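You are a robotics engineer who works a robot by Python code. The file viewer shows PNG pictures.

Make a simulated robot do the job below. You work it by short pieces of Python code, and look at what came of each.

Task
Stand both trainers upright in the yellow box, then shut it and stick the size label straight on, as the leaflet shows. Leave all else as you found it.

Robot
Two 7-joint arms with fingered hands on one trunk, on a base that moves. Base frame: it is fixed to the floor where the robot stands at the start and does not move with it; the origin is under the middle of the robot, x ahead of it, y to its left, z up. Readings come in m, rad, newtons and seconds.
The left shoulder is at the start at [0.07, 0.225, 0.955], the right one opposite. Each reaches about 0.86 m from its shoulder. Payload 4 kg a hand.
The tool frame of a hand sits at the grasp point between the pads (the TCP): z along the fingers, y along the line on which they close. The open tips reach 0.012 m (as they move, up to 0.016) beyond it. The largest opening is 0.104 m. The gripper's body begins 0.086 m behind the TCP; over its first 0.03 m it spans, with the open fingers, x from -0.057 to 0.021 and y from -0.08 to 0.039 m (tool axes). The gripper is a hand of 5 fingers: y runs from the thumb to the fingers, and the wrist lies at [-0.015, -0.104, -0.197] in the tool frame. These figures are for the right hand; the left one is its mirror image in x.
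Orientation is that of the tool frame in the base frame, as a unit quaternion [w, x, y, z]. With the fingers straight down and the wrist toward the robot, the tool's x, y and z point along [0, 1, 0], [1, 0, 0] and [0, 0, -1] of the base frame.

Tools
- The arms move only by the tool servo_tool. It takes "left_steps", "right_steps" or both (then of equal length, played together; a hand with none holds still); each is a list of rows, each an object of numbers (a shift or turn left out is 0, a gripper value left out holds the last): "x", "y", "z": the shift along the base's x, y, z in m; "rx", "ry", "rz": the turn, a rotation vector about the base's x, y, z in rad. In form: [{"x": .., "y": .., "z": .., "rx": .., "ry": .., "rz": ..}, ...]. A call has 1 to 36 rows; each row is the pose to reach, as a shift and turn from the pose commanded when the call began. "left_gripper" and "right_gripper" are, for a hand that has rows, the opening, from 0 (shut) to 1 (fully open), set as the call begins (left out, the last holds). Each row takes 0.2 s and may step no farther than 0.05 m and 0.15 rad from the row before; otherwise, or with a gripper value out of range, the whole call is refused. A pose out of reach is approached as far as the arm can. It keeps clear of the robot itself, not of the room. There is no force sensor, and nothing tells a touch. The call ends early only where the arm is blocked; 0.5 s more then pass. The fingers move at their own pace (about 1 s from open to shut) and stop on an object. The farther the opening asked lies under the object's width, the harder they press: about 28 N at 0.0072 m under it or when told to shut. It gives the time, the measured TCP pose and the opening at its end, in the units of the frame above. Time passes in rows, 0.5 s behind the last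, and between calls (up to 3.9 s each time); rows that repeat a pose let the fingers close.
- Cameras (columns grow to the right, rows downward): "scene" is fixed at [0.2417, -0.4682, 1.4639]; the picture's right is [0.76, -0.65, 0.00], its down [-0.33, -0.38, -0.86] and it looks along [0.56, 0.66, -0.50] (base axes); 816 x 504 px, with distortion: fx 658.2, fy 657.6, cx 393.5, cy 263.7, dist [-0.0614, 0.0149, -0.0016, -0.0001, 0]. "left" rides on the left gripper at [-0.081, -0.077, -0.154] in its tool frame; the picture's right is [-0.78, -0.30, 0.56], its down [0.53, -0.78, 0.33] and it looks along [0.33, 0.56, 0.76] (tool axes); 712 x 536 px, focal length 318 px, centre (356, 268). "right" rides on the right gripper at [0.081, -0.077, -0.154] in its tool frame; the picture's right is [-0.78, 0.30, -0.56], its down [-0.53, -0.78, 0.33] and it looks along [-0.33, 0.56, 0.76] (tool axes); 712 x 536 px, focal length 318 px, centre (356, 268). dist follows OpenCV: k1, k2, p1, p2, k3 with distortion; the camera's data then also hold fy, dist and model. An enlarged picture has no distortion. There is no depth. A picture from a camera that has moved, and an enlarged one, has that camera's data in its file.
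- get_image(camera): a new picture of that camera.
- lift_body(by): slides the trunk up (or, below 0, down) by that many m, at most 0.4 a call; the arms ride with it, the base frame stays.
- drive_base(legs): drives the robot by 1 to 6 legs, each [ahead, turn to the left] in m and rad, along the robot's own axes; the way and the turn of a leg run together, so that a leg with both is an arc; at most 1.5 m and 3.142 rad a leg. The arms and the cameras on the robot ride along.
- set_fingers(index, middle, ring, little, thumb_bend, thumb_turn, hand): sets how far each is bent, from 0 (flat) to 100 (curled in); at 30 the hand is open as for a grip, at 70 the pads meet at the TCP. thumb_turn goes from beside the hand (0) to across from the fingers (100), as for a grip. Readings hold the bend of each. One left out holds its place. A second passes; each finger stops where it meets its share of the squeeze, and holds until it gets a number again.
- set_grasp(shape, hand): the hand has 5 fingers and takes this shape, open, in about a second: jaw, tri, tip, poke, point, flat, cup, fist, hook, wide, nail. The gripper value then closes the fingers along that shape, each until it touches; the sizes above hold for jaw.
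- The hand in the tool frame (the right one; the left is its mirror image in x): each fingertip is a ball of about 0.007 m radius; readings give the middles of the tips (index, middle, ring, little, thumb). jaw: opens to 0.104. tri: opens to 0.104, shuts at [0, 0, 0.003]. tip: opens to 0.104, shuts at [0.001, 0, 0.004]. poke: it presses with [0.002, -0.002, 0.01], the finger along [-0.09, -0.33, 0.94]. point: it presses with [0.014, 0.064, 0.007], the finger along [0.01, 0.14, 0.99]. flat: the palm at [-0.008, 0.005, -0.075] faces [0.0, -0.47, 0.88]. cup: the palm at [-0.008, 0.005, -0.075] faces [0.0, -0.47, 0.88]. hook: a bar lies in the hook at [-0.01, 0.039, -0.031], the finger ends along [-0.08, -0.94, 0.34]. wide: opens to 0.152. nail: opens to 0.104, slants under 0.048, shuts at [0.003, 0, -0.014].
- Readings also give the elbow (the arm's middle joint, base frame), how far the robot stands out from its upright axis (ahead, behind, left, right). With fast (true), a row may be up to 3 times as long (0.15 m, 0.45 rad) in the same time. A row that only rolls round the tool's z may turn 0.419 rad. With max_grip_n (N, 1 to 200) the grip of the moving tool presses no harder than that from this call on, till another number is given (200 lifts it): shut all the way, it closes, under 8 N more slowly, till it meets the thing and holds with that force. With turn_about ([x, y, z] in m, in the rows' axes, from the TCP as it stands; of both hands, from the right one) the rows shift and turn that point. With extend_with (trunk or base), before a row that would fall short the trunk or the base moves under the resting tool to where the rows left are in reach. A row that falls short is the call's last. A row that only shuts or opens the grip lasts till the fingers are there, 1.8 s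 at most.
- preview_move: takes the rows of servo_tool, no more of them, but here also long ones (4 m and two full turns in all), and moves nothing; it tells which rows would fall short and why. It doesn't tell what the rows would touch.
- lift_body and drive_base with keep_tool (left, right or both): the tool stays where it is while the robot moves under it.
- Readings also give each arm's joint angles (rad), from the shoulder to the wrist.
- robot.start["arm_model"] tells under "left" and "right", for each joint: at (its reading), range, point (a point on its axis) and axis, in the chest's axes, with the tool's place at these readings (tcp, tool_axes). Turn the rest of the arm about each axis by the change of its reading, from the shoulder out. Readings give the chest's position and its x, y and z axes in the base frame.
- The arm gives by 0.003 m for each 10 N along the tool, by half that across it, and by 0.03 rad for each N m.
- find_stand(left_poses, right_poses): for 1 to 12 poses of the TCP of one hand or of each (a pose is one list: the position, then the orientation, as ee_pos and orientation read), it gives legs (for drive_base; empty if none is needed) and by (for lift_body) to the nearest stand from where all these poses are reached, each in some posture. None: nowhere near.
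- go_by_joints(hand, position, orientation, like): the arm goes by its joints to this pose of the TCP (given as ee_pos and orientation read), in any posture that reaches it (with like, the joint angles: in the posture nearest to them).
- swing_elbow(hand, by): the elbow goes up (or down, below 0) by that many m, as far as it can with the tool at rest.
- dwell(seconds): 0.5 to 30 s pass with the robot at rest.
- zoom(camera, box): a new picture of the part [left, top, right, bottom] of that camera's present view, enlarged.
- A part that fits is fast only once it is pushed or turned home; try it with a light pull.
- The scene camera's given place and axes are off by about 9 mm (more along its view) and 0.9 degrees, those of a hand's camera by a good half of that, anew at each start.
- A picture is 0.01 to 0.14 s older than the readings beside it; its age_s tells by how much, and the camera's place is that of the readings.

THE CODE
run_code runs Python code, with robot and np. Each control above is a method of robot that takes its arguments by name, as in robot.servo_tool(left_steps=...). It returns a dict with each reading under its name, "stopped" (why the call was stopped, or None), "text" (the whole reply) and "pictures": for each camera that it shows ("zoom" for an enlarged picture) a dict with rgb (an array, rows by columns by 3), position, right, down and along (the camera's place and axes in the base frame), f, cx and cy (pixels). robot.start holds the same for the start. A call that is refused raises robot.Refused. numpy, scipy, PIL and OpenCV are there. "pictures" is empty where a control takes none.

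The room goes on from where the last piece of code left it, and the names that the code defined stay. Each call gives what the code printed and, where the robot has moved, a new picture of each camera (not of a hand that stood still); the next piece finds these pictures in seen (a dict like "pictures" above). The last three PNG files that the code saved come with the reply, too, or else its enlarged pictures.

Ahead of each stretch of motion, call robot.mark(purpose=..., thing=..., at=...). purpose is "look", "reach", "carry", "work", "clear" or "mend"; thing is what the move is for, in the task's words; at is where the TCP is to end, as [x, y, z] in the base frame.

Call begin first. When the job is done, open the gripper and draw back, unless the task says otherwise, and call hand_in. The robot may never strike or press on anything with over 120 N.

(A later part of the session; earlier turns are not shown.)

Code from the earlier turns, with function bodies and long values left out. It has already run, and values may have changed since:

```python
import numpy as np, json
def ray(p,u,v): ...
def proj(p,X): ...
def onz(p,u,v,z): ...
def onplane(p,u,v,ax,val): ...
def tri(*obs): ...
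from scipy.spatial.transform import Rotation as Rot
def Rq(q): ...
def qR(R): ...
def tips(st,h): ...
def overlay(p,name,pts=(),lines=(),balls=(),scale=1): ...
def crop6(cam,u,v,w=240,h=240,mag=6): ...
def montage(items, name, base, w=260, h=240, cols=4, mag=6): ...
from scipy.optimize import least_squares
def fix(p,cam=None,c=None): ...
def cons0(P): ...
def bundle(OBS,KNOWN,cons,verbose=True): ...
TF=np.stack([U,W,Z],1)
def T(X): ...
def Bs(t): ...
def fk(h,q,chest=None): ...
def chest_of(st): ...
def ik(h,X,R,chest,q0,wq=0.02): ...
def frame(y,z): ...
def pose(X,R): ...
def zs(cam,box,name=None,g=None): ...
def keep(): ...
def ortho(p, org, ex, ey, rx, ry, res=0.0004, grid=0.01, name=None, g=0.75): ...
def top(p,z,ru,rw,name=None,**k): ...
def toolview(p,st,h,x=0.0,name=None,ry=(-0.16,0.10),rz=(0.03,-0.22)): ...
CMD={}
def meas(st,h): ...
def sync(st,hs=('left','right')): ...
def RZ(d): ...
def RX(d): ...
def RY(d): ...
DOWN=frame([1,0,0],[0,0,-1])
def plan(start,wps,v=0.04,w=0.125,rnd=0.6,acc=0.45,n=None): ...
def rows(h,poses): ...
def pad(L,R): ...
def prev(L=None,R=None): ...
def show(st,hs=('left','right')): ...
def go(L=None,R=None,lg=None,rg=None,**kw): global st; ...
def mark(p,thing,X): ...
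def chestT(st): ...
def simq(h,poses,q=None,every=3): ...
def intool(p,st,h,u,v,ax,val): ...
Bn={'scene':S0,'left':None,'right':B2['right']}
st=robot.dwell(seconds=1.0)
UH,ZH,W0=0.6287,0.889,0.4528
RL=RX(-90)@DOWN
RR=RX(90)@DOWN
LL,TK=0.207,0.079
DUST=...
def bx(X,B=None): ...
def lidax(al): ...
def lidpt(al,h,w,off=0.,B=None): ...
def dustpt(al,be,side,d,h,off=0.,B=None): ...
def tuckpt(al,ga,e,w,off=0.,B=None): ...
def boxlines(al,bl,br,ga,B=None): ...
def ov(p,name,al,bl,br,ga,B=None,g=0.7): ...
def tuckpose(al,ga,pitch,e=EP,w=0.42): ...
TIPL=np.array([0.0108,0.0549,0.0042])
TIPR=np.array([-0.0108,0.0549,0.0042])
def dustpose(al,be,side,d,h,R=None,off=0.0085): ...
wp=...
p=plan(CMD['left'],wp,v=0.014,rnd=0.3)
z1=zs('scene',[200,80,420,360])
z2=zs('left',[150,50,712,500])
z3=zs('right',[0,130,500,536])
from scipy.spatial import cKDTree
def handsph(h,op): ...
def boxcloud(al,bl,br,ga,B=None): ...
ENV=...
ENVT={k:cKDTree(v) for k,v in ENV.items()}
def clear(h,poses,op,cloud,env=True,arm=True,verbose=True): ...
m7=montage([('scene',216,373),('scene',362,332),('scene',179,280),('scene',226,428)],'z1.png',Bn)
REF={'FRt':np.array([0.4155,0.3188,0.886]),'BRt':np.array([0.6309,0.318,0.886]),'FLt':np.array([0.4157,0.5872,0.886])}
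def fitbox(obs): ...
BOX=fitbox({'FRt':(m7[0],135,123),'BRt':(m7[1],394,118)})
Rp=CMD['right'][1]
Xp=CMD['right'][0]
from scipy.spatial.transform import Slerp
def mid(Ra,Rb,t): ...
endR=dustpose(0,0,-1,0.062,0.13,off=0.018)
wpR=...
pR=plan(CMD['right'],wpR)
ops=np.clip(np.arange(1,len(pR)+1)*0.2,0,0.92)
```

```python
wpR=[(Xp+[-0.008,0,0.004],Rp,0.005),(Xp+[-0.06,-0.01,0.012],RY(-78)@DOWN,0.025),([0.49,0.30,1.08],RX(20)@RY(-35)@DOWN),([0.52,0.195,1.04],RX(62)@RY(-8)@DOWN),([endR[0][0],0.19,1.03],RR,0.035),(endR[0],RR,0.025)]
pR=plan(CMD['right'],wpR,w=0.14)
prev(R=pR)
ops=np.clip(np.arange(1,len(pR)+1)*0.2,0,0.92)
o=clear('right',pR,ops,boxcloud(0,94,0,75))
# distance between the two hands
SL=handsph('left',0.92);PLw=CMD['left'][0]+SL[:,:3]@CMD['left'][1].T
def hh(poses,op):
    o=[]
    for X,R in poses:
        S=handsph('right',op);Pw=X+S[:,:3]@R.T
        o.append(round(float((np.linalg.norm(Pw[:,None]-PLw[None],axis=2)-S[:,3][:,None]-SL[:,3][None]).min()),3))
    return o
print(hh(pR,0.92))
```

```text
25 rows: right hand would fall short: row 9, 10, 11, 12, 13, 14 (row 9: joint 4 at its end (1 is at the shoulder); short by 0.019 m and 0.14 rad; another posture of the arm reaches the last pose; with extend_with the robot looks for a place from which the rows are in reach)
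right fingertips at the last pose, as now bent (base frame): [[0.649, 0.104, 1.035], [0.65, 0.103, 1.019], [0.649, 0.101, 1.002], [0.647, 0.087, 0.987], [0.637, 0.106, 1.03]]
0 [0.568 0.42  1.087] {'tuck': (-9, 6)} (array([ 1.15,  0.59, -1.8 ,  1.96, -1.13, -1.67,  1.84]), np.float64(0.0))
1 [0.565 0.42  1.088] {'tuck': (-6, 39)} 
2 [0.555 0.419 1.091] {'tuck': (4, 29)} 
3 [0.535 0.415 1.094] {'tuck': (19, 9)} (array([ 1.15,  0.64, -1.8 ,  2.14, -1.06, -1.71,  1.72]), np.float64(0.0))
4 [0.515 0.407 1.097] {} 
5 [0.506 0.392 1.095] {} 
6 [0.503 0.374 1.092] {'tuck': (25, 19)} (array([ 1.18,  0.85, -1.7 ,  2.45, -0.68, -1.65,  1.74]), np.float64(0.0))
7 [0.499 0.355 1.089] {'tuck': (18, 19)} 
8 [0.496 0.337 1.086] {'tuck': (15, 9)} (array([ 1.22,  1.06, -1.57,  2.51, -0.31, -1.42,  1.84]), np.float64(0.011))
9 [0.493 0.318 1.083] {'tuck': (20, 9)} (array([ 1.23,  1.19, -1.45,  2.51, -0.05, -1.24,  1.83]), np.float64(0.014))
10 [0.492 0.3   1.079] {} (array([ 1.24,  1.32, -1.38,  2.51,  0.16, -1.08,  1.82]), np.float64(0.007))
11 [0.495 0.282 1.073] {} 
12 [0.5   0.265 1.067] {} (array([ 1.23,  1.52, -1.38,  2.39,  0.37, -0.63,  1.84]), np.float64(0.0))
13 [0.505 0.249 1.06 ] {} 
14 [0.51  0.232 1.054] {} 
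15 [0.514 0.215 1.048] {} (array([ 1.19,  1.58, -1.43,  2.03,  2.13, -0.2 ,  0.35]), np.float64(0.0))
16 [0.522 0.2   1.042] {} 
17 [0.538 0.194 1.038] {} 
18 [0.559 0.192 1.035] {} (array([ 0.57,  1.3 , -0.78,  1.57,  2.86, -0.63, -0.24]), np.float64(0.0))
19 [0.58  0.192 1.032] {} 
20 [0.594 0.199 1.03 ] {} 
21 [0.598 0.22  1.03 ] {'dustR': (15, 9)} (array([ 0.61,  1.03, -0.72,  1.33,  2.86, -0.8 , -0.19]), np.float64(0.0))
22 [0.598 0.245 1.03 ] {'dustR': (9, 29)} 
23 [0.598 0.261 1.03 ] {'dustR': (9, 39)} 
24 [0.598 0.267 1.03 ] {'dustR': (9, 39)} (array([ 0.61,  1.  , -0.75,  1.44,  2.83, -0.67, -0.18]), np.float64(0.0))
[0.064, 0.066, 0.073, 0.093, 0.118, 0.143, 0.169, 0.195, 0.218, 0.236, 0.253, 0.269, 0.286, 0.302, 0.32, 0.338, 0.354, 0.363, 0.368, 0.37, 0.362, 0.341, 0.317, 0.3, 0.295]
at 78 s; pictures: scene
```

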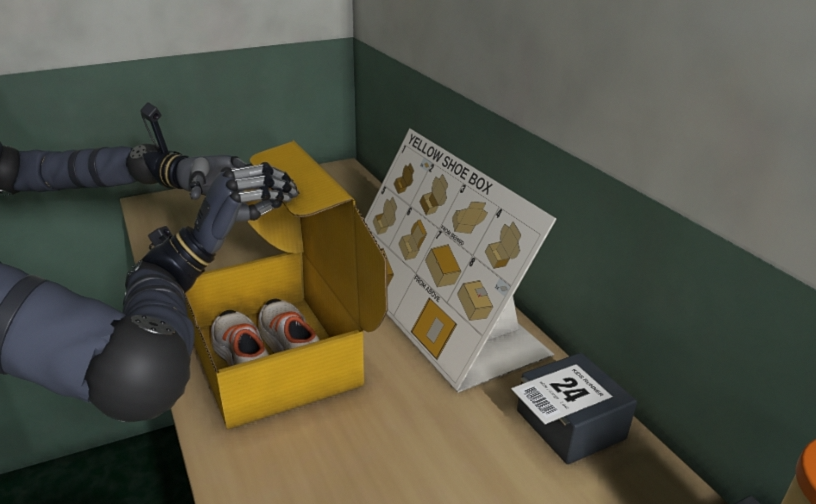

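```python
RR2=RX(65)@DOWN
TIPR_I=np.array([0.006,0.0553,0.004])
def dustposeR(al,be,d,h,off=0.0085,R=RR2):
    return dustpt(al,be,-1,d,h,off)-R@TIPR_I,R
endR=dustposeR(0,0,0.058,0.135,off=0.018);print(endR[0])
wpR=[(Xp+[-0.008,0,0.004],Rp,0.005),(Xp+[-0.05,-0.015,0.012],RY(-86)@DOWN,0.025),([0.525,0.28,1.085],RX(8)@RY(-62)@DOWN),([0.55,0.19,1.045],RX(42)@RY(-22)@DOWN),([endR[0][0],0.195,1.025],RR2,0.035),(endR[0],RR2,0.025)]
pR=plan(CMD['right'],wpR,w=0.14)
prev(R=pR)
ops=np.clip(np.arange(1,len(pR)+1)*0.2,0,0.92)
o=clear('right',pR,ops,boxcloud(0,94,0,75))
wp=[dustposeR(0,b,d,0.135) for b,d in[(0,0.058),(15,0.058),(30,0.058),(45,0.058),(60,0.057),(75,0.056),(88,0.055),(97,0.055)]]
p2=plan(pR[-1],wp,v=0.014,rnd=0.3)
prev(R=pR+p2[:36-len(pR)])
```

```text
[0.5972 0.269  1.0203]
23 rows: every row is in reach
right fingertips at the last pose, as now bent (base frame): [[0.65, 0.108, 1.024], [0.649, 0.1, 1.01], [0.646, 0.092, 0.995], [0.643, 0.073, 0.987], [0.637, 0.108, 1.02]]
0 [0.568 0.42  1.087] {'tuck': (-9, 6)} (array([ 1.15,  0.59, -1.8 ,  1.96, -1.13, -1.67,  1.84]), np.float64(0.0))
1 [0.565 0.42  1.088] {'tuck': (-6, 39)} 
2 [0.556 0.418 1.091] {'tuck': (4, 29)} 
3 [0.538 0.411 1.095] {'tuck': (19, 9)} (array([ 1.14,  0.64, -1.82,  2.09, -1.14, -1.71,  1.77]), np.float64(0.0))
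4 [0.523 0.394 1.096] {} 
5 [0.521 0.36  1.093] {} 
6 [0.523 0.322 1.089] {'tuck': (20, 9)} (array([ 1.2 ,  1.  , -1.78,  2.37, -0.83, -1.55,  1.89]), np.float64(0.0))
7 [0.525 0.288 1.085] {} 
8 [0.528 0.268 1.079] {} 
9 [0.532 0.254 1.073] {} (array([ 1.32,  1.36, -1.7 ,  2.4 , -0.41, -1.04,  2.11]), np.float64(0.0))
10 [0.536 0.241 1.067] {} 
11 [0.54  0.227 1.061] {} 
12 [0.543 0.214 1.055] {} (array([ 1.41,  1.52, -1.66,  2.21,  0.09, -0.48,  2.05]), np.float64(0.0))
13 [0.547 0.201 1.05 ] {} 
14 [0.554 0.192 1.044] {} 
15 [0.565 0.192 1.039] {} (array([ 1.36,  1.46, -1.56,  1.87,  1.94, -0.24,  0.48]), np.float64(0.0))
16 [0.576 0.193 1.034] {} 
17 [0.587 0.195 1.029] {} 
18 [0.595 0.203 1.025] {} (array([ 1.11,  1.24, -1.29,  1.47,  2.65, -0.63, -0.1 ]), np.float64(0.0))
19 [0.597 0.224 1.023] {'dustR': (11, 9)} 
20 [0.597 0.248 1.022] {'dustR': (8, 19)} 
21 [0.597 0.264 1.021] {'dustR': (8, 4)} (array([ 1.14,  1.18, -1.35,  1.57,  2.58, -0.49, -0.  ]), np.float64(0.0))
22 [0.597 0.269 1.02 ] {'dustR': (7, 3)} 
33 rows: every row is in reach
right fingertips at the last pose, as now bent (base frame): [[0.592, 0.18, 1.024], [0.591, 0.172, 1.01], [0.587, 0.164, 0.995], [0.584, 0.145, 0.987], [0.578, 0.181, 1.02]]
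at 78 s; pictures: scene
```

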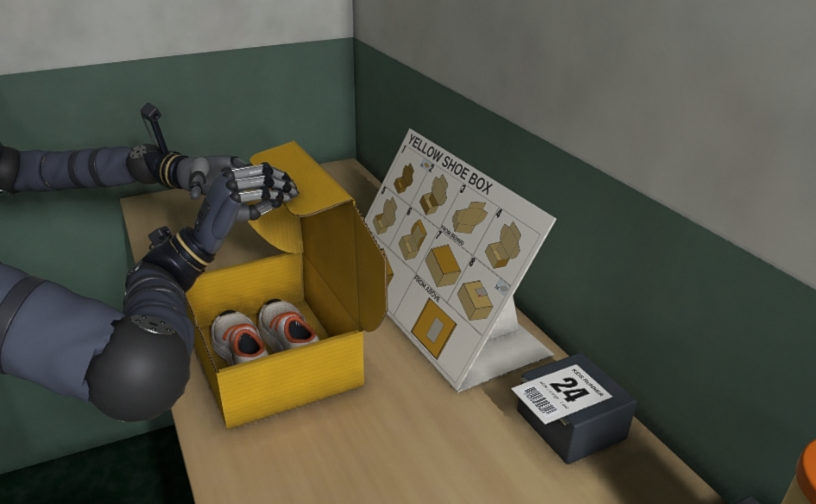

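```python
wpR=[(Xp+[-0.008,0,0.004],Rp,0.005),(Xp+[-0.05,-0.015,0.012],RY(-86)@DOWN,0.025),([0.525,0.28,1.085],RX(8)@RY(-62)@DOWN),([0.55,0.19,1.045],RX(42)@RY(-22)@DOWN),([endR[0][0],0.205,1.023],RR2,0.035)]
pR=plan(CMD['right'],wpR,w=0.14)
mark('reach','right side flap of the yellow box',endR[0])
go(R=pR,rg=0.92,max_grip_n=200);print(st['right_fingertips'],st['left_fingertips'])
z1=zs('scene',[160,80,420,440]);ov(z1,'z1.png',0,94,0,80)
z2=zs('left',[150,50,712,500]);ov(z2,'z2.png',0,94,0,80)
z3=zs('right',[0,0,712,536]);ov(z3,'z3.png',0,94,0,80)
```

```text
['time: 82.3', "right joints allow a turn about the tool's z of: [2.443, -1.396]"] stopped: None chest z 1.2027
right tcp [0.5952 0.2067 1.0217] err [-2.1  1.7 -1.3] rot [ 0.1 -0.1 -0.1] w 0.0934 bend [33.0, 33.0, 33.0, 33.0, 35.0, 98.0] 
   q [1.166, 1.236, -1.377, 1.457, 2.73, -0.635, -0.152] elbow [ 0.1902 -0.0299  1.1576]
[[0.0063, 0.0557, 0.0042], [-0.0109, 0.0555, 0.0041], [-0.0272, 0.0552, 0.0006], [-0.0431, 0.0537, -0.018], [0.0007, -0.0568, 0.0024]] [[-0.0059, 0.0553, 0.004], [0.0112, 0.0542, 0.0041], [0.0266, 0.0547, 0.0004], [0.0429, 0.0535, -0.0185], [0.0, -0.0564, 0.0028]]
at 82 s; pictures: scene, right, z1.png, z2.png, z3.png
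```

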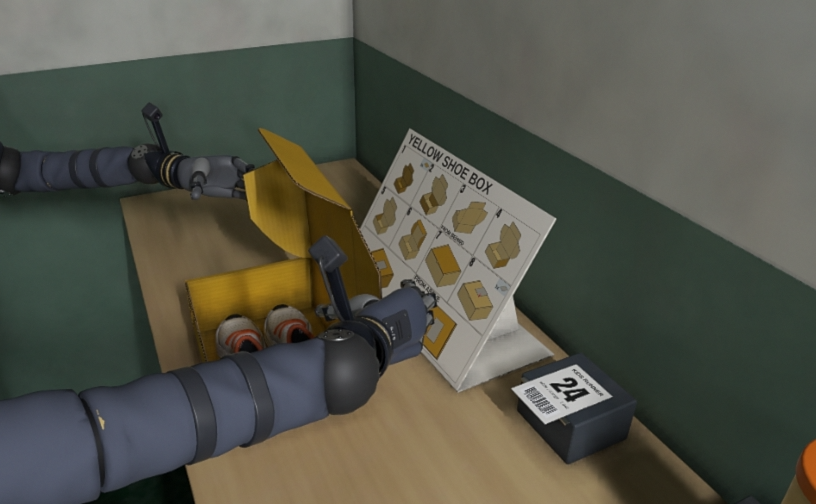

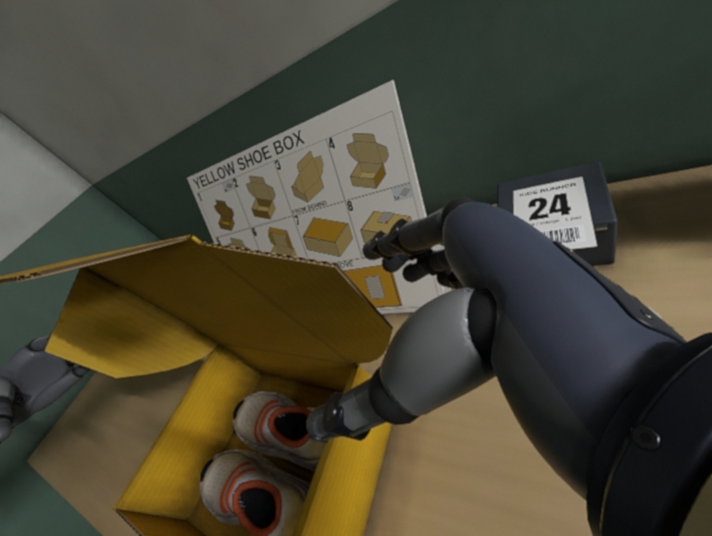

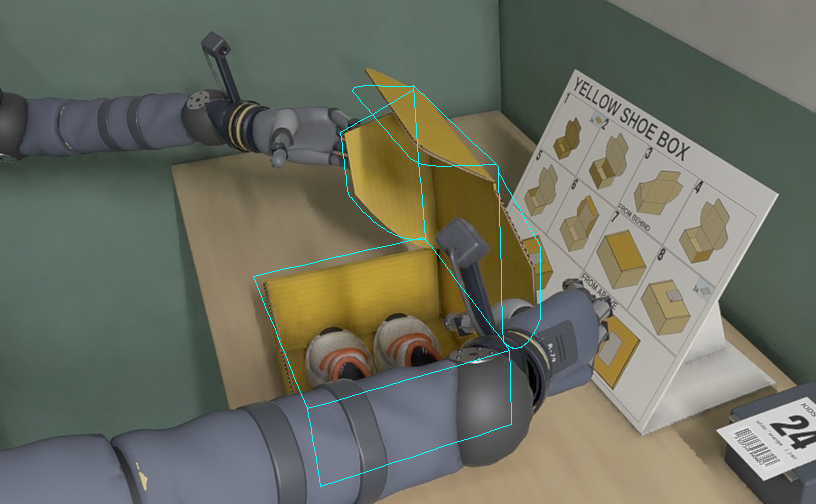

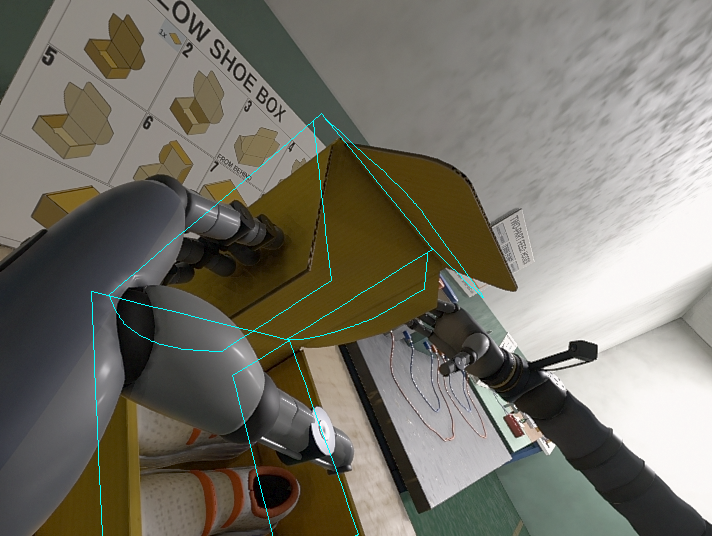

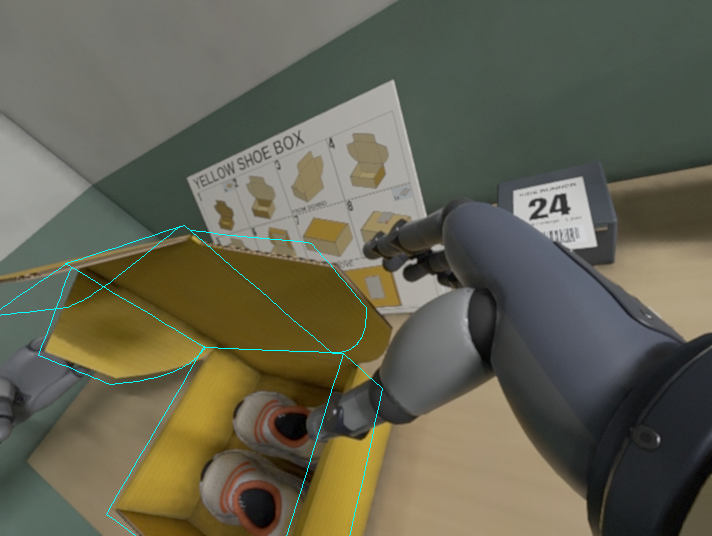

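```python
STATE=dict(du=0.,dw=-0.02,yaw=1.,al=3.,bl=80.,br=0.,ga=50.)
def mp(name,s):
    B=s;al=s['al']
    if name in REF: return bx(REF[name],B)
    if name=='BLt': return bx([0.631,0.587,0.886],B)
    if name=='FRb': return bx([0.4157,0.319,0.782],B)
    if name=='lidR': return lidpt(al,LL,W0-0.1222,B=B)
    if name=='lidL': return lidpt(al,LL,W0+0.1222,B=B)
    if name[:2] in('dL','dR'):
        sd,b=(1,s['bl']) if name[1]=='L' else (-1,s['br'])
        return dustpt(al,b,sd,0.092,0.167 if name[2]=='t' else 0.089,B=B)
    if name=='tuckEdge': return np.array([tuckpt(al,s['ga'],TK,W0-0.1,B=B),tuckpt(al,s['ga'],TK,W0+0.1,B=B)])
    if name=='tuckR': return np.array([tuckpt(al,s['ga'],0,W0-0.117,B=B),tuckpt(al,s['ga'],TK,W0-0.117,B=B)])
    if name=='tuckL': return np.array([tuckpt(al,s['ga'],0,W0+0.117,B=B),tuckpt(al,s['ga'],TK,W0+0.117,B=B)])
    if name=='crease': return np.array([mp('lidR',s),mp('lidL',s)])
    if name=='front': return np.array([mp('FRt',s),mp('FLt',s)])
    if name=='leftTop': return np.array([mp('FLt',s),mp('BLt',s)])
    if name=='rightTop': return np.array([mp('FRt',s),mp('BRt',s)])
def fit(obs,free=('du','dw','yaw','al','bl','br','ga')):
    global BOX
    rays=[]
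    for n,p,u,v in obs:
        o,d=ray(fix(p),u,v);rays.append((n,T(o),T(d)))
    sc=dict(du=.02,dw=.02,yaw=5,al=20,bl=30,br=30,ga=30)
    def f(x,det=False):
        s=dict(STATE);s.update(zip(free,x));r=[];dd=[]
        for n,o,d in rays:
            X=mp(n,s)
            if X.ndim==1: e=(X-o)-d*((X-o)@d);r+=list(e/0.0015);dd.append((n,round(np.linalg.norm(e)*1000,1)))
            else:
                c=np.cross(X[1]-X[0],d);e=(X[0]-o)@c/np.linalg.norm(c);r.append(e/0.0015);dd.append((n,round(e*1000,1)))
        r+=[(s[k]-STATE[k])/sc[k]*0.5 for k in free]
        return dd if det else np.array(r)
    s=least_squares(f,[STATE[k] for k in free],loss='soft_l1',x_scale=[sc[k] for k in free])
    print([(n,float(e)) for n,e in f(s.x,True)]);STATE.update({k:float(v) for k,v in zip(free,s.x)});BOX={k:STATE[k] for k in('du','dw','yaw')}
    print({k:round(v,4) for k,v in STATE.items()})
def ovs(p,name,g=0.7): ov(p,name,STATE['al'],STATE['bl'],STATE['br'],STATE['ga'],g=g)
fit([('FLt',z3,117,511),('lidR',z3,192,238),('dRt',z3,336,266),('dRb',z3,391,327),('dLt',z3,46,350),('dLb',z3,114,377),
     ('FLt',z1,264,282),('dLt',z1,343,137),('lidR',z1,496,182),('dRt',z1,535,267),('lidL',z2,336,140),('dLt',z2,310,272),
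     ('tuckEdge',z1,390,108),('tuckEdge',z2,500,247),('tuckR',z1,460,168),('tuckL',z2,400,152)])
ovs(z1,'z1.png');ovs(z2,'z2.png');ovs(z3,'z3.png')
```

```text
[('FLt', 2.0), ('lidR', 2.1), ('dRt', 1.5), ('dRb', 0.9), ('dLt', 2.1), ('dLb', 2.2), ('FLt', 1.5), ('dLt', 5.4), ('lidR', 1.3), ('dRt', 2.0), ('lidL', 4.7), ('dLt', 0.9), ('tuckEdge', -0.2), ('tuckEdge', 0.2), ('tuckR', -2.2), ('tuckL', -2.1)]
{'du': 0.0025, 'dw': -0.0223, 'yaw': -1.7555, 'al': 2.6062, 'bl': 73.8752, 'br': 1.089, 'ga': 54.8736}
at 82 s; pictures: z1.png, z2.png, z3.png
```

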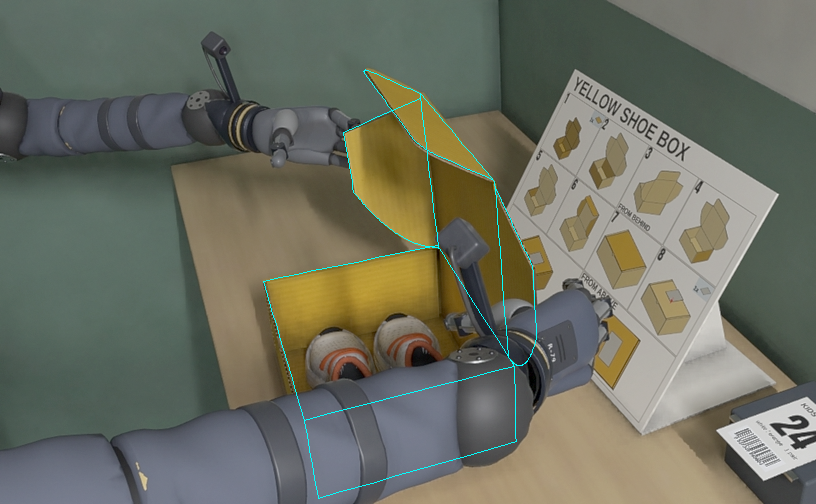

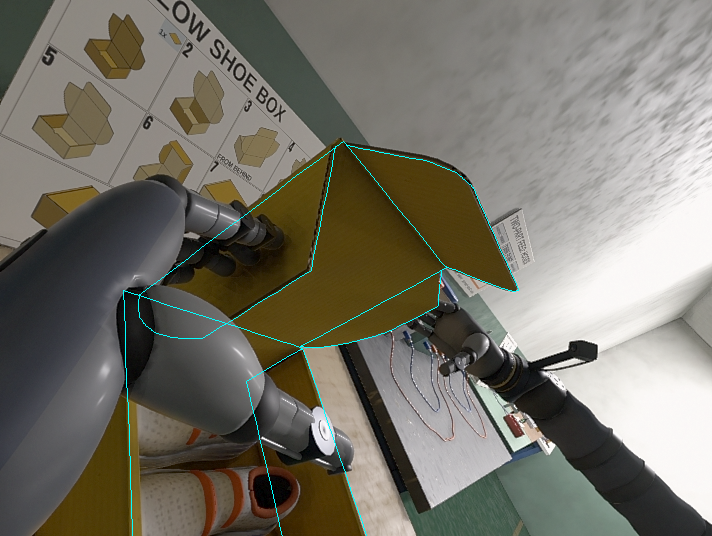

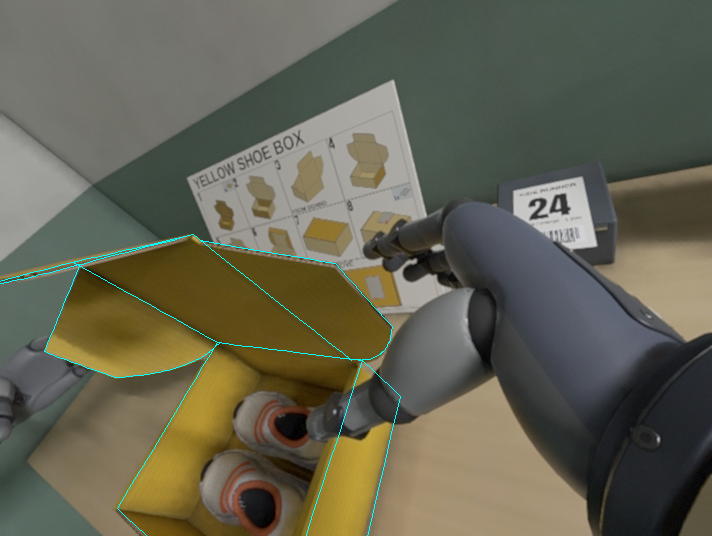

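```python
def flapco(P,side,s=None):
    s=s or STATE;be=s['bl'] if side>0 else s['br']
    o=dustpt(s['al'],be,side,0,0,0,s);A=np.stack([dustpt(s['al'],be,side,1,0,0,s)-o,dustpt(s['al'],be,side,0,1,0,s)-o,dustpt(s['al'],be,side,0,0,1,s)-o],1)
    return np.linalg.solve(A,P-o)
def tipsT(h): return tips(st,h)@TF
print([flapco(p,1).round(4) for p in tipsT('left')]);print([flapco(p,-1).round(4) for p in tipsT('right')])
TIPL_I=np.array([-0.0059,0.0553,0.004])
print('cmd left index',flapco(CMD['left'][0]+CMD['left'][1]@TIPL_I,1))
```

```text
[array([0.0625, 0.1502, 0.0085]), array([0.0642, 0.1331, 0.0079]), array([0.0655, 0.1177, 0.0114]), array([0.0732, 0.1016, 0.0289]), array([ 0.1693,  0.1489, -0.0249])]
[array([0.0906, 0.1354, 0.0342]), array([0.098 , 0.1199, 0.0337]), array([0.1081, 0.1066, 0.0333]), array([0.1317, 0.1   , 0.0326]), array([ 0.1   ,  0.136 , -0.0781])]
cmd left index [0.0614 0.1494 0.0088]
at 82 s; pictures: none, as the robot has not moved
```

```python
def dustposeL(al,be,d,h,off=0.0085,R=None):
    return dustpt(al,be,1,d,h,off)-R@TIPL_I,R
a0=STATE['al']
sched=[(1,0.074,0.020),(1,0.072,0.011),(7,0.070,0.0085),(15,0.067,0.0085),(24,0.064,0.0085),(34,0.061,0.0085),(44,0.058,0.0085),(54,0.0565,0.0085),(64,0.055,0.0085),(73,0.054,0.0085),(81,0.053,0.0085),(88,0.0525,0.0085),(93,0.052,0.0085),(95,0.052,0.0085)]
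pR=[(CMD['right'][0]*0.65+0.35*dustposeR(a0,1,0.074,0.14,0.020)[0],RR2)]+[dustposeR(a0,b,d,0.14,off) for b,d,off in sched]
n=len(pR);pL=[]
for i in range(n):
    t=np.clip((i-3)/(n-4),0,1);t=t*t*(3-2*t)
    pL.append(dustposeL(a0,73.9+(95-73.9)*t,0.0614-0.0055*t,0.1494-0.002*t,0.0088-0.0003*t,RX(-90+25*t)@DOWN))
prev(L=pL,R=pR)
print(np.round([np.linalg.norm(b[0]-a[0]) for a,b in zip([CMD['right']]+pR,pR)],3))
mark('work','side flaps of the yellow box',pR[-1][0])
go(L=pL,R=pR);print(st['left_fingertips'],st['right_fingertips'])
STATE.update(bl=95,br=95)
z1=zs('scene',[160,80,420,440]);z2=zs('left',[150,50,712,500]);z3=zs('right',[0,100,560,536])
ovs(z1,'z1.png');ovs(z2,'z2.png');ovs(z3,'z3.png')
```

```text
15 rows: every row is in reach
left fingertips at the last pose, as now bent (base frame): [[0.698, 0.384, 1.035], [0.7, 0.391, 1.019], [0.703, 0.401, 1.006], [0.708, 0.423, 1.0], [0.592, 0.417, 1.03]]
right fingertips at the last pose, as now bent (base frame): [[0.627, 0.143, 1.026], [0.625, 0.136, 1.011], [0.623, 0.126, 0.998], [0.616, 0.104, 0.991], [0.519, 0.168, 1.022]]
[0.009 0.016 0.009 0.01  0.01  0.01  0.011 0.01  0.01  0.01  0.009 0.007 0.006 0.005 0.002]
['time: 86.1', "left joints allow a turn about the tool's z of: [0.175, -2.269]", "right joints allow a turn about the tool's z of: [0.0, 0.0]"] stopped: None chest z 1.2023
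left tcp [0.5173 0.5623 1.0328] err [0.6 1.3 2.8] rot [ 0.1 -0.1  0.4] w 0.0931 bend [34.0, 34.0, 33.0, 35.0, 33.0, 98.0] 
   q [0.709, 0.906, -0.855, 2.068, 1.038, -0.55, 1.384] elbow [0.2077 0.9745 1.0495]
right tcp [0.5122 0.2919 1.0219] err [-0.9 -4.9 -0.8] rot [-0.  -0.1 -0.6] w 0.0909 bend [35.0, 33.0, 33.0, 33.0, 35.0, 98.0] 
   q [1.037, 1.377, -1.33, 1.953, 2.477, -0.281, 0.112] elbow [ 0.1475 -0.0441  1.1624]
[[-0.0062, 0.0554, 0.0025], [0.0112, 0.0542, 0.0041], [0.0266, 0.0547, 0.0004], [0.0429, 0.0535, -0.0185], [0.0, -0.0564, 0.0028]] [[0.0062, 0.0543, 0.0031], [-0.0109, 0.0555, 0.0041], [-0.0272, 0.0552, 0.0006], [-0.043, 0.0546, -0.0186], [0.0007, -0.0568, 0.0024]]
at 86 s; pictures: scene, right, left, z1.png, z2.png, z3.png
```

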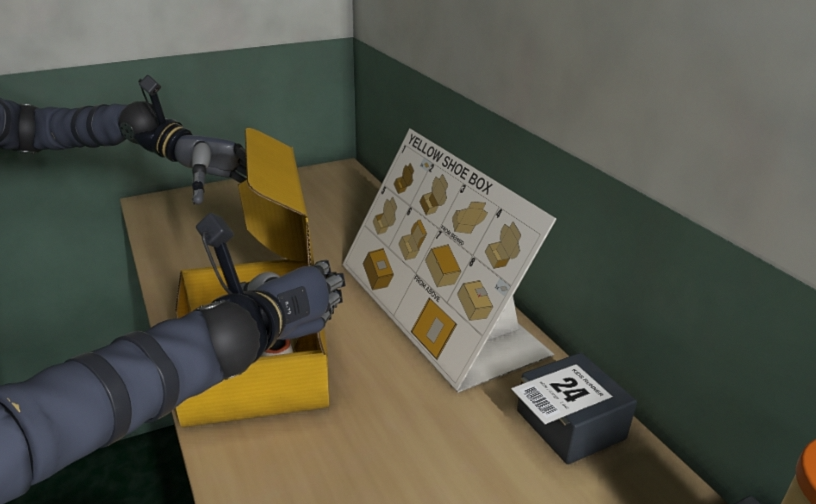

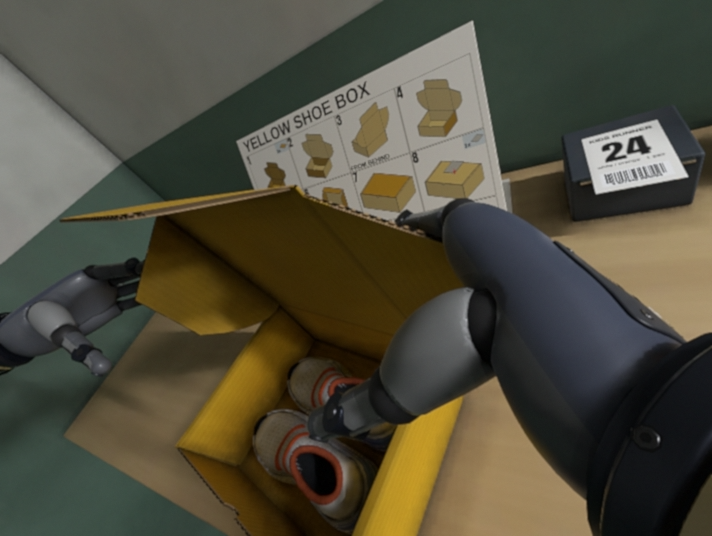

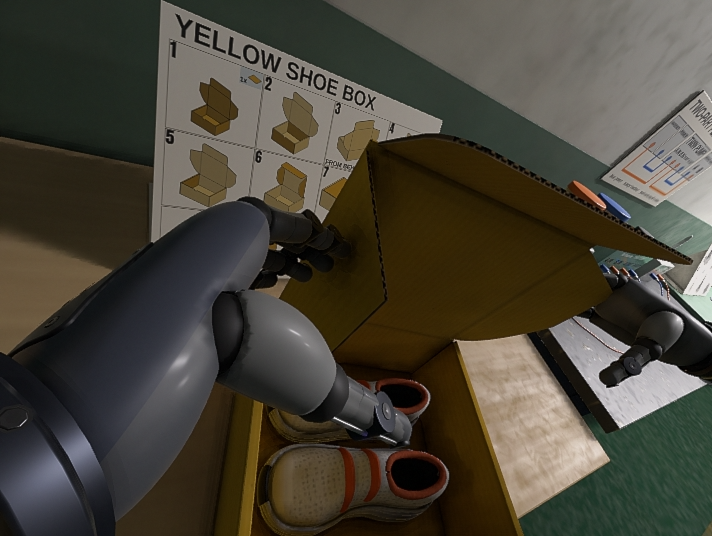

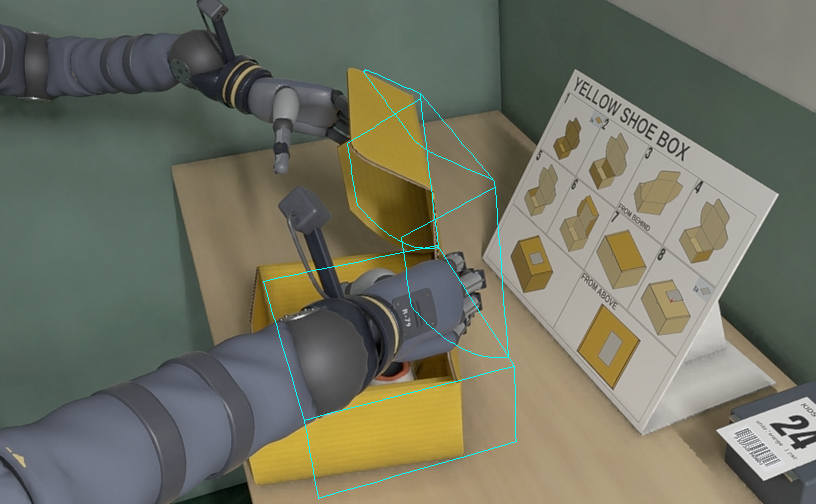

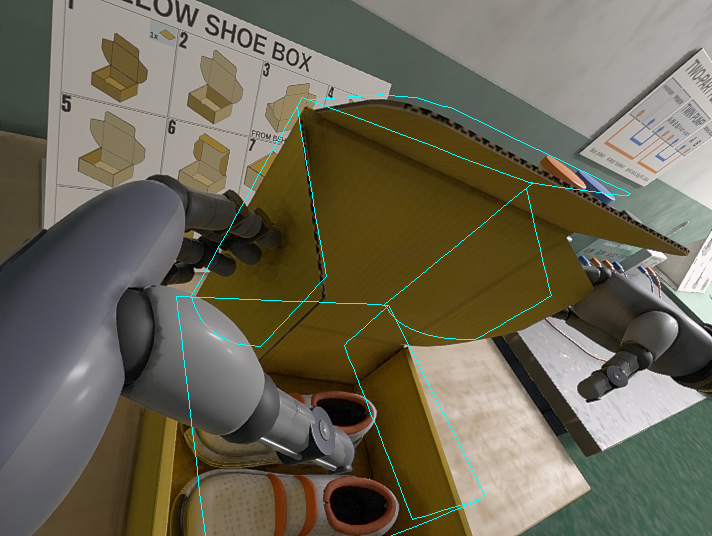

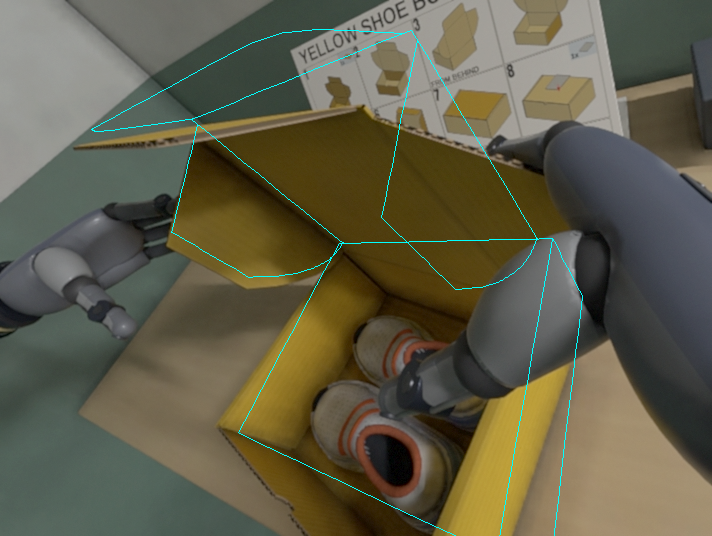

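```python
z1=zs('scene',[160,110,380,440],'z1.png',g=0.7)
z2=zs('left',[230,100,712,536],'z2.png',g=0.6)
z3=zs('right',[40,150,500,536],'z3.png',g=0.6)
```

```text
at 86 s; pictures: z1.png, z2.png, z3.png
```

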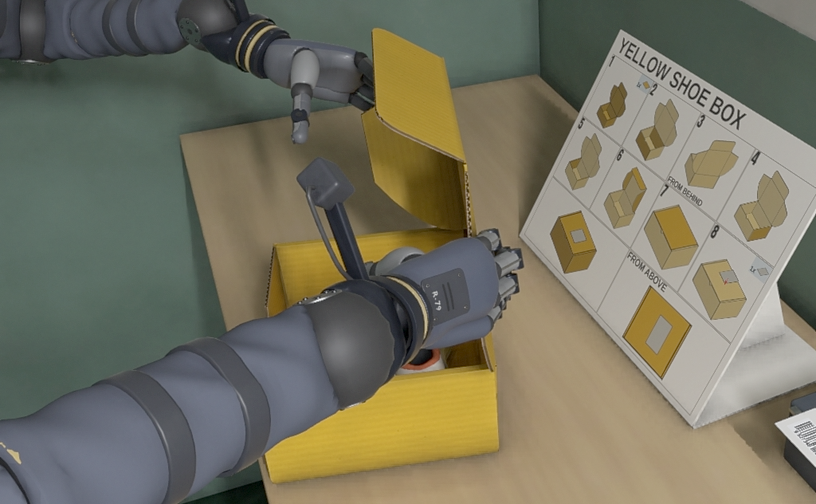

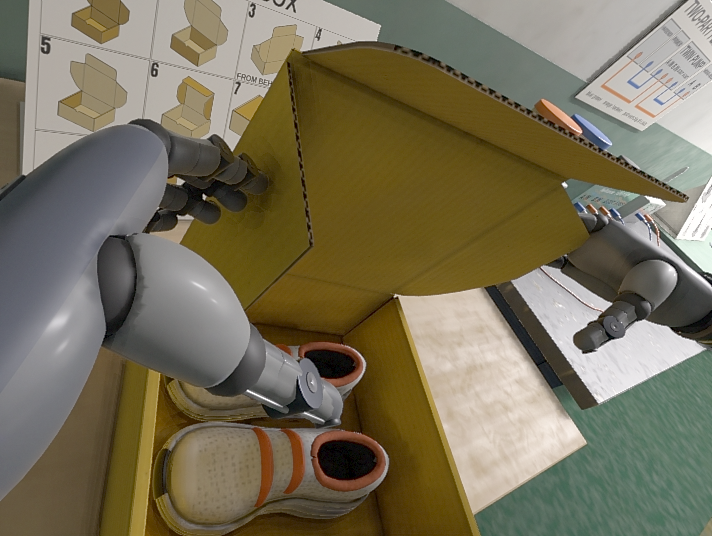

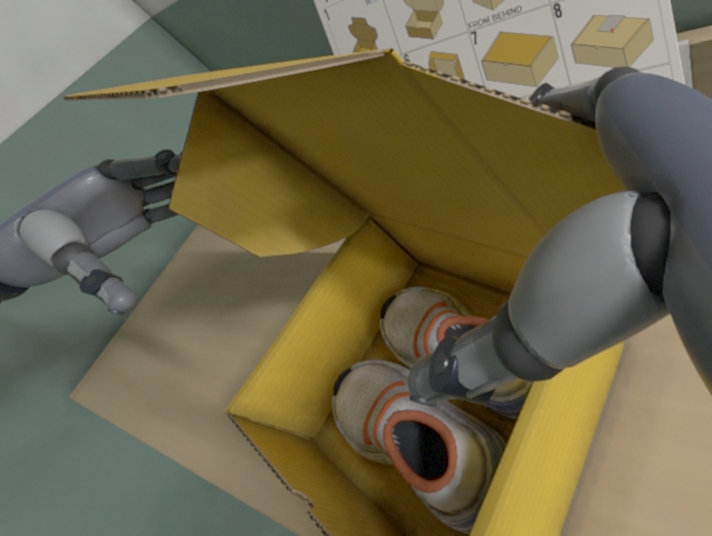

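```python
STATE.update(du=-0.03,dw=0,yaw=-13,al=5,bl=100,br=5,ga=55)
fit([('FLt',z1,273,245),('BRt',z1,496,368),('FRb',z1,271,482),('lidR',z1,466,163),('lidL',z1,444,58),('dLt',z1,362,113),('dLb',z1,374,181),
     ('BRt',z2,398,296),('lidL',z2,297,50),('dLt',z2,313,244),('dRt',z2,591,232),('lidR',z2,567,181),
     ('FLt',z3,225,411),('lidR',z3,391,50),('dLt',z3,170,208),('dLb',z3,260,257),('tuckEdge',z1,373,70),('tuckEdge',z2,560,133)])
ovs(z1,'z1.png');ovs(z2,'z2.png');ovs(z3,'z3.png')
print([flapco(p,1).round(4) for p in tipsT('left')]);print([flapco(p,-1).round(4) for p in tipsT('right')])
print({k:mp(k,STATE) for k in('FRt','FLt','BRt','BLt')})
```

```text
[('FLt', 1.3), ('BRt', 0.5), ('FRb', 2.9), ('lidR', 1.0), ('lidL', 2.6), ('dLt', 0.6), ('dLb', 0.9), ('BRt', 1.7), ('lidL', 0.4), ('dLt', 2.2), ('dRt', 1.4), ('lidR', 4.2), ('FLt', 0.6), ('lidR', 1.9), ('dLt', 3.0), ('dLb', 3.5), ('tuckEdge', -0.1), ('tuckEdge', 0.0)]
{'du': -0.0268, 'dw': -0.0016, 'yaw': -13.0134, 'al': 3.3815, 'bl': 104.7314, 'br': 0.7517, 'ga': 55.9763}
[array([0.0451, 0.1515, 0.0108]), array([0.047 , 0.1352, 0.0169]), array([0.047 , 0.1229, 0.027 ]), array([0.048 , 0.1166, 0.0511]), array([0.1569, 0.152 , 0.0156])]
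[array([0.0124, 0.1372, 0.006 ]), array([0.0183, 0.1211, 0.0076]), array([0.0282, 0.1077, 0.0089]), array([0.0517, 0.1013, 0.0134]), array([ 0.0405,  0.1387, -0.1017])]
{'FRt': array([0.3612, 0.3449, 0.886 ]), 'FLt': array([0.4219, 0.6063, 0.886 ]), 'BRt': array([0.5709, 0.2956, 0.886 ]), 'BLt': array([0.6316, 0.5576, 0.886 ])}
at 86 s; pictures: z1.png, z2.png, z3.png
```

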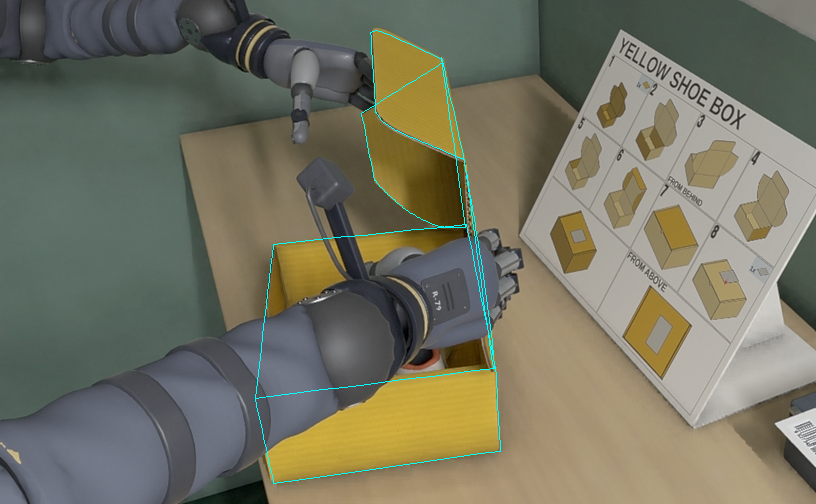

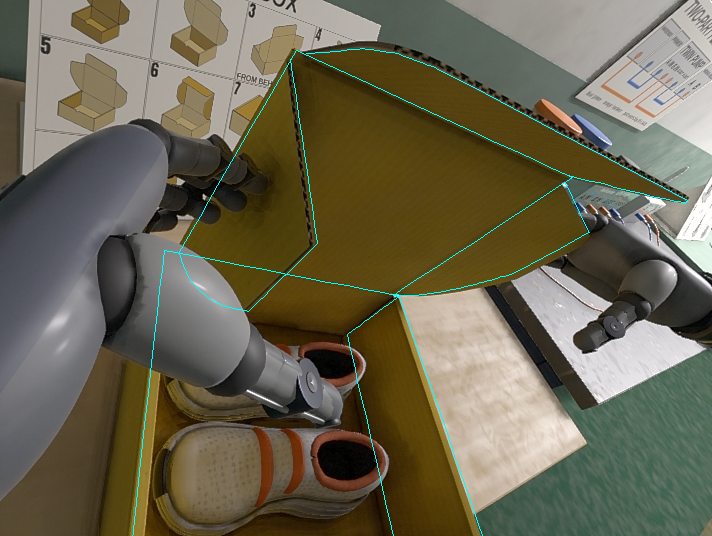

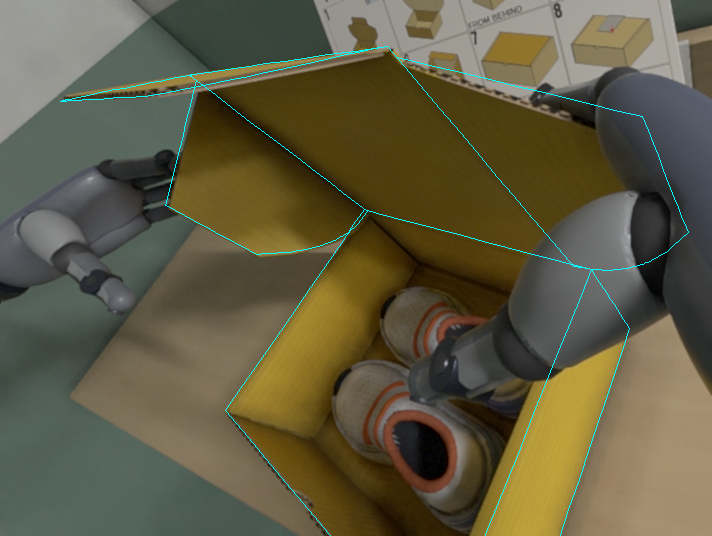

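```python
S_now=dict(STATE)
def about_left(s,newyaw):
    c0=dustpt(0,0,1,0,0,0,s);t=dict(s);t['yaw']=newyaw;c1=dustpt(0,0,1,0,0,0,t);t['du']+=c0[0]-c1[0];t['dw']+=c0[1]-c1[1];return t
SL=55
def Rr(yawd,sl=SL): return RZ(yawd)@RX(sl)@DOWN
PINR=np.array([0,-0.003,0.003])
def pinchpose(s,be,lead,d=0.055,h=0.137):
    R=Rr(s['yaw']-be-lead);return dustpt(s['al'],be,-1,d,h,0,s)-R@PINR,R
p0=plan(CMD['right'],[(CMD['right'][0]+[0.012,-0.02,0.002],mid(RR2,Rr(-20),0.3),0.015),pinchpose(S_now,1,5)+(0.02,)])
seq=[(-11,3,12),(-8,8,17),(-5,16,20),(-2.5,27,20),(-1.5,40,17),(-1.5,53,10),(-1.5,64,4),(-1.5,72,-1)]
p1=plan(p0[-1],[pinchpose(about_left(S_now,y),b,l) for y,b,l in seq],v=0.015,w=0.11,rnd=0.3)
S_t=about_left(S_now,-1.5);print(S_t,{k:mp(k,S_t) for k in('FRt','FLt','BRt','BLt')})
prev(R=p0+p1)
BOX={k:S_now[k] for k in('du','dw','yaw')}
o=clear('right',p0,0.92,boxcloud(3.4,105,1,56))
BOX={k:S_t[k] for k in('du','dw','yaw')}
o=clear('right',p1[-4:],0.0,boxcloud(3.4,94,72,56),arm=False)
simq('right',p0+p1,every=2)
```

```text
{'du': np.float64(-0.0052047770648272), 'dw': np.float64(-0.025723932839784018), 'yaw': -1.5, 'al': 3.381457303464661, 'bl': 104.73143225912916, 'br': 0.7517346312925846, 'ga': 55.9763374612392} {'FRt': array([0.4068, 0.2959, 0.886 ]), 'FLt': array([0.4141, 0.5642, 0.886 ]), 'BRt': array([0.6221, 0.2895, 0.886 ]), 'BLt': array([0.6293, 0.5584, 0.886 ])}
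18 rows: every row is in reach
right fingertips at the last pose, as now bent (base frame): [[0.62, 0.073, 1.027], [0.612, 0.071, 1.013], [0.599, 0.071, 1.002], [0.575, 0.07, 0.999], [0.612, 0.182, 1.024]]
0 [0.515 0.294 1.023] {'lid': (3, 9), 'dustR': (-11, 10)} (array([ 1.07,  1.38, -1.36,  1.96,  2.43, -0.28,  0.16]), np.float64(0.0))
1 [0.519 0.287 1.024] {'lid': (14, 9), 'dustR': (-4, 0)} 
2 [0.526 0.277 1.025] {'dustR': (4, 0)} 
3 [0.535 0.268 1.026] {'dustR': (13, 53)} (array([ 1.28,  1.41, -1.54,  2.01,  1.6 , -0.22,  1.04]), np.float64(0.0))
4 [0.544 0.26  1.027] {'dustR': (21, 53)} 
5 [0.55  0.255 1.027] {} 
6 [0.552 0.253 1.027] {} (array([ 1.21,  1.4 , -1.42,  2.05,  0.98, -0.36,  1.66]), np.float64(0.0))
0 [0.571 0.262 1.025] {'dustR': (-10, 43)} 
1 [0.563 0.272 1.025] {'dustR': (-10, 47)} 
2 [0.559 0.28  1.024] {'dustR': (-6, 49)} 
3 [0.558 0.283 1.024] {'dustR': (-4, 49)} 
0 [0.5146 0.2944 1.023 ] [ 1.07  1.38 -1.36  1.96  2.43 -0.28  0.16] 0.0 0.0 elb [ 0.149 -0.045  1.166] wr [0.408 0.111 1.094]
2 [0.5264 0.2769 1.0247] [ 1.24  1.41 -1.52  1.98  2.08 -0.21  0.55] 0.0 0.0 elb [ 0.144 -0.047  1.179] wr [0.403 0.109 1.106]
4 [0.5444 0.2603 1.0266] [ 1.23  1.41 -1.47  2.03  1.2  -0.28  1.45] 0.0 0.0 elb [ 0.143 -0.047  1.18 ] wr [0.399 0.12  1.122]
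6 [0.5525 0.2535 1.0274] [ 1.21  1.4  -1.42  2.05  0.98 -0.36  1.66] 0.0 0.0 elb [ 0.145 -0.047  1.178] wr [0.398 0.127 1.128]
8 [0.5587 0.2517 1.0273] [ 1.15  1.39 -1.35  2.08  0.73 -0.45  1.94] 0.0 0.0 elb [ 0.148 -0.046  1.173] wr [0.393 0.14  1.128]
10 [0.5741 0.2488 1.0268] [ 1.08  1.32 -1.28  2.14  0.44 -0.72  2.3 ] 0.0 0.0 elb [ 0.166 -0.039  1.16 ] wr [0.389 0.175 1.128]
12 [0.5803 0.251  1.026 ] [ 1.06  1.21 -1.26  2.2   0.29 -1.05  2.49] 0.0 0.0 elb [ 0.193 -0.027  1.143] wr [0.383 0.218 1.127]
14 [0.5712 0.2617 1.0252] [ 1.06  1.07 -1.27  2.25  0.21 -1.43  2.63] 0.0 0.0 elb [ 0.229 -0.004  1.121] wr [0.372 0.272 1.126]
16 [0.5593 0.2802 1.0245] [ 1.06  0.9  -1.28  2.26  0.15 -1.76  2.72] 0.0 0.0 elb [0.268 0.03  1.1  ] wr [0.365 0.324 1.125]
17 [0.5581 0.2831 1.0244] [ 1.06  0.87 -1.29  2.26  0.14 -1.8   2.73] 0.0 0.0 elb [0.273 0.036 1.097] wr [0.364 0.332 1.125]
at 86 s; pictures: scene
```

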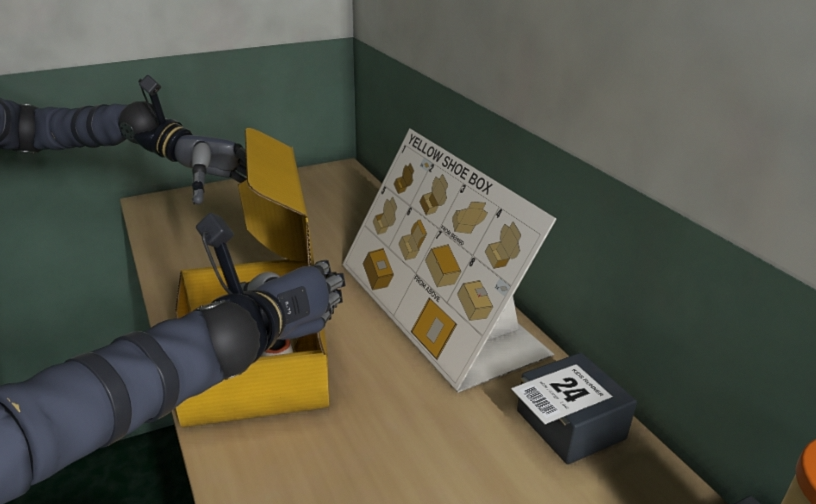

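```python
L0cmd=CMD['left']
def leftrel(s,be,al=None):
    al=s['al'] if al is None else al
    d=0.0451+0.007*np.radians(104.7-be)
    return (L0cmd[0]+dustpt(al,be,1,d,0.1515,0.0085,s)-dustpt(S_now['al'],104.7,1,0.0451,0.1515,0.0085,S_now),L0cmd[1])
BOX={k:S_now[k] for k in('du','dw','yaw')}
pL=plan(CMD['left'],[leftrel(S_now,92),leftrel(S_now,80)],v=0.008)
p0=plan(CMD['right'],[(CMD['right'][0]+[0.008,-0.02,0.002],mid(RR2,Rr(-20),0.25),0.010),pinchpose(S_now,1,5)+(0.018,)])
print(len(pL),len(p0))
mark('mend','right side flap of the yellow box',p0[-1][0])
go(L=pL,R=p0);print(st['left_fingertips'],st['right_fingertips'])
STATE['bl']=80
z1=zs('scene',[160,110,380,440]);z2=zs('left',[230,100,712,536]);z3=zs('right',[0,60,560,536])
ovs(z1,'z1.png');ovs(z2,'z2.png',0.6);ovs(z3,'z3.png',0.6)
```

```text
5 8
['time: 88.2', "left joints allow a turn about the tool's z of: [0.175, -2.443]", "right joints allow a turn about the tool's z of: [2.793, -6.283]"] stopped: None chest z 1.2023
left tcp [0.5225 0.579  1.0308] err [ 1.5 -1.5  0.8] rot [-0.1  0.1  0. ] w 0.0958 bend [33.0, 34.0, 33.0, 35.0, 33.0, 98.0] 
   q [0.726, 0.958, -0.871, 2.035, 1.173, -0.501, 1.272] elbow [0.2075 0.9868 1.0593]
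right tcp [0.5516 0.2544 1.0269] err [-0.8  0.9 -0.5] rot [-0.1  0.2 -0. ] w 0.0942 bend [33.0, 33.0, 33.0, 33.0, 35.0, 98.0] 
   q [1.37, 1.401, -1.6, 2.046, 0.944, -0.333, 1.721] elbow [ 0.1458 -0.0466  1.1875]
[[-0.0053, 0.054, 0.0036], [0.0112, 0.0542, 0.0041], [0.0266, 0.0547, 0.0004], [0.0429, 0.0535, -0.0185], [0.0, -0.0564, 0.0028]] [[0.0062, 0.0549, 0.0041], [-0.0109, 0.0555, 0.0041], [-0.0272, 0.0552, 0.0006], [-0.043, 0.0546, -0.0186], [0.0007, -0.0568, 0.0024]]
at 88 s; pictures: scene, right, left, z1.png, z2.png, z3.png
```

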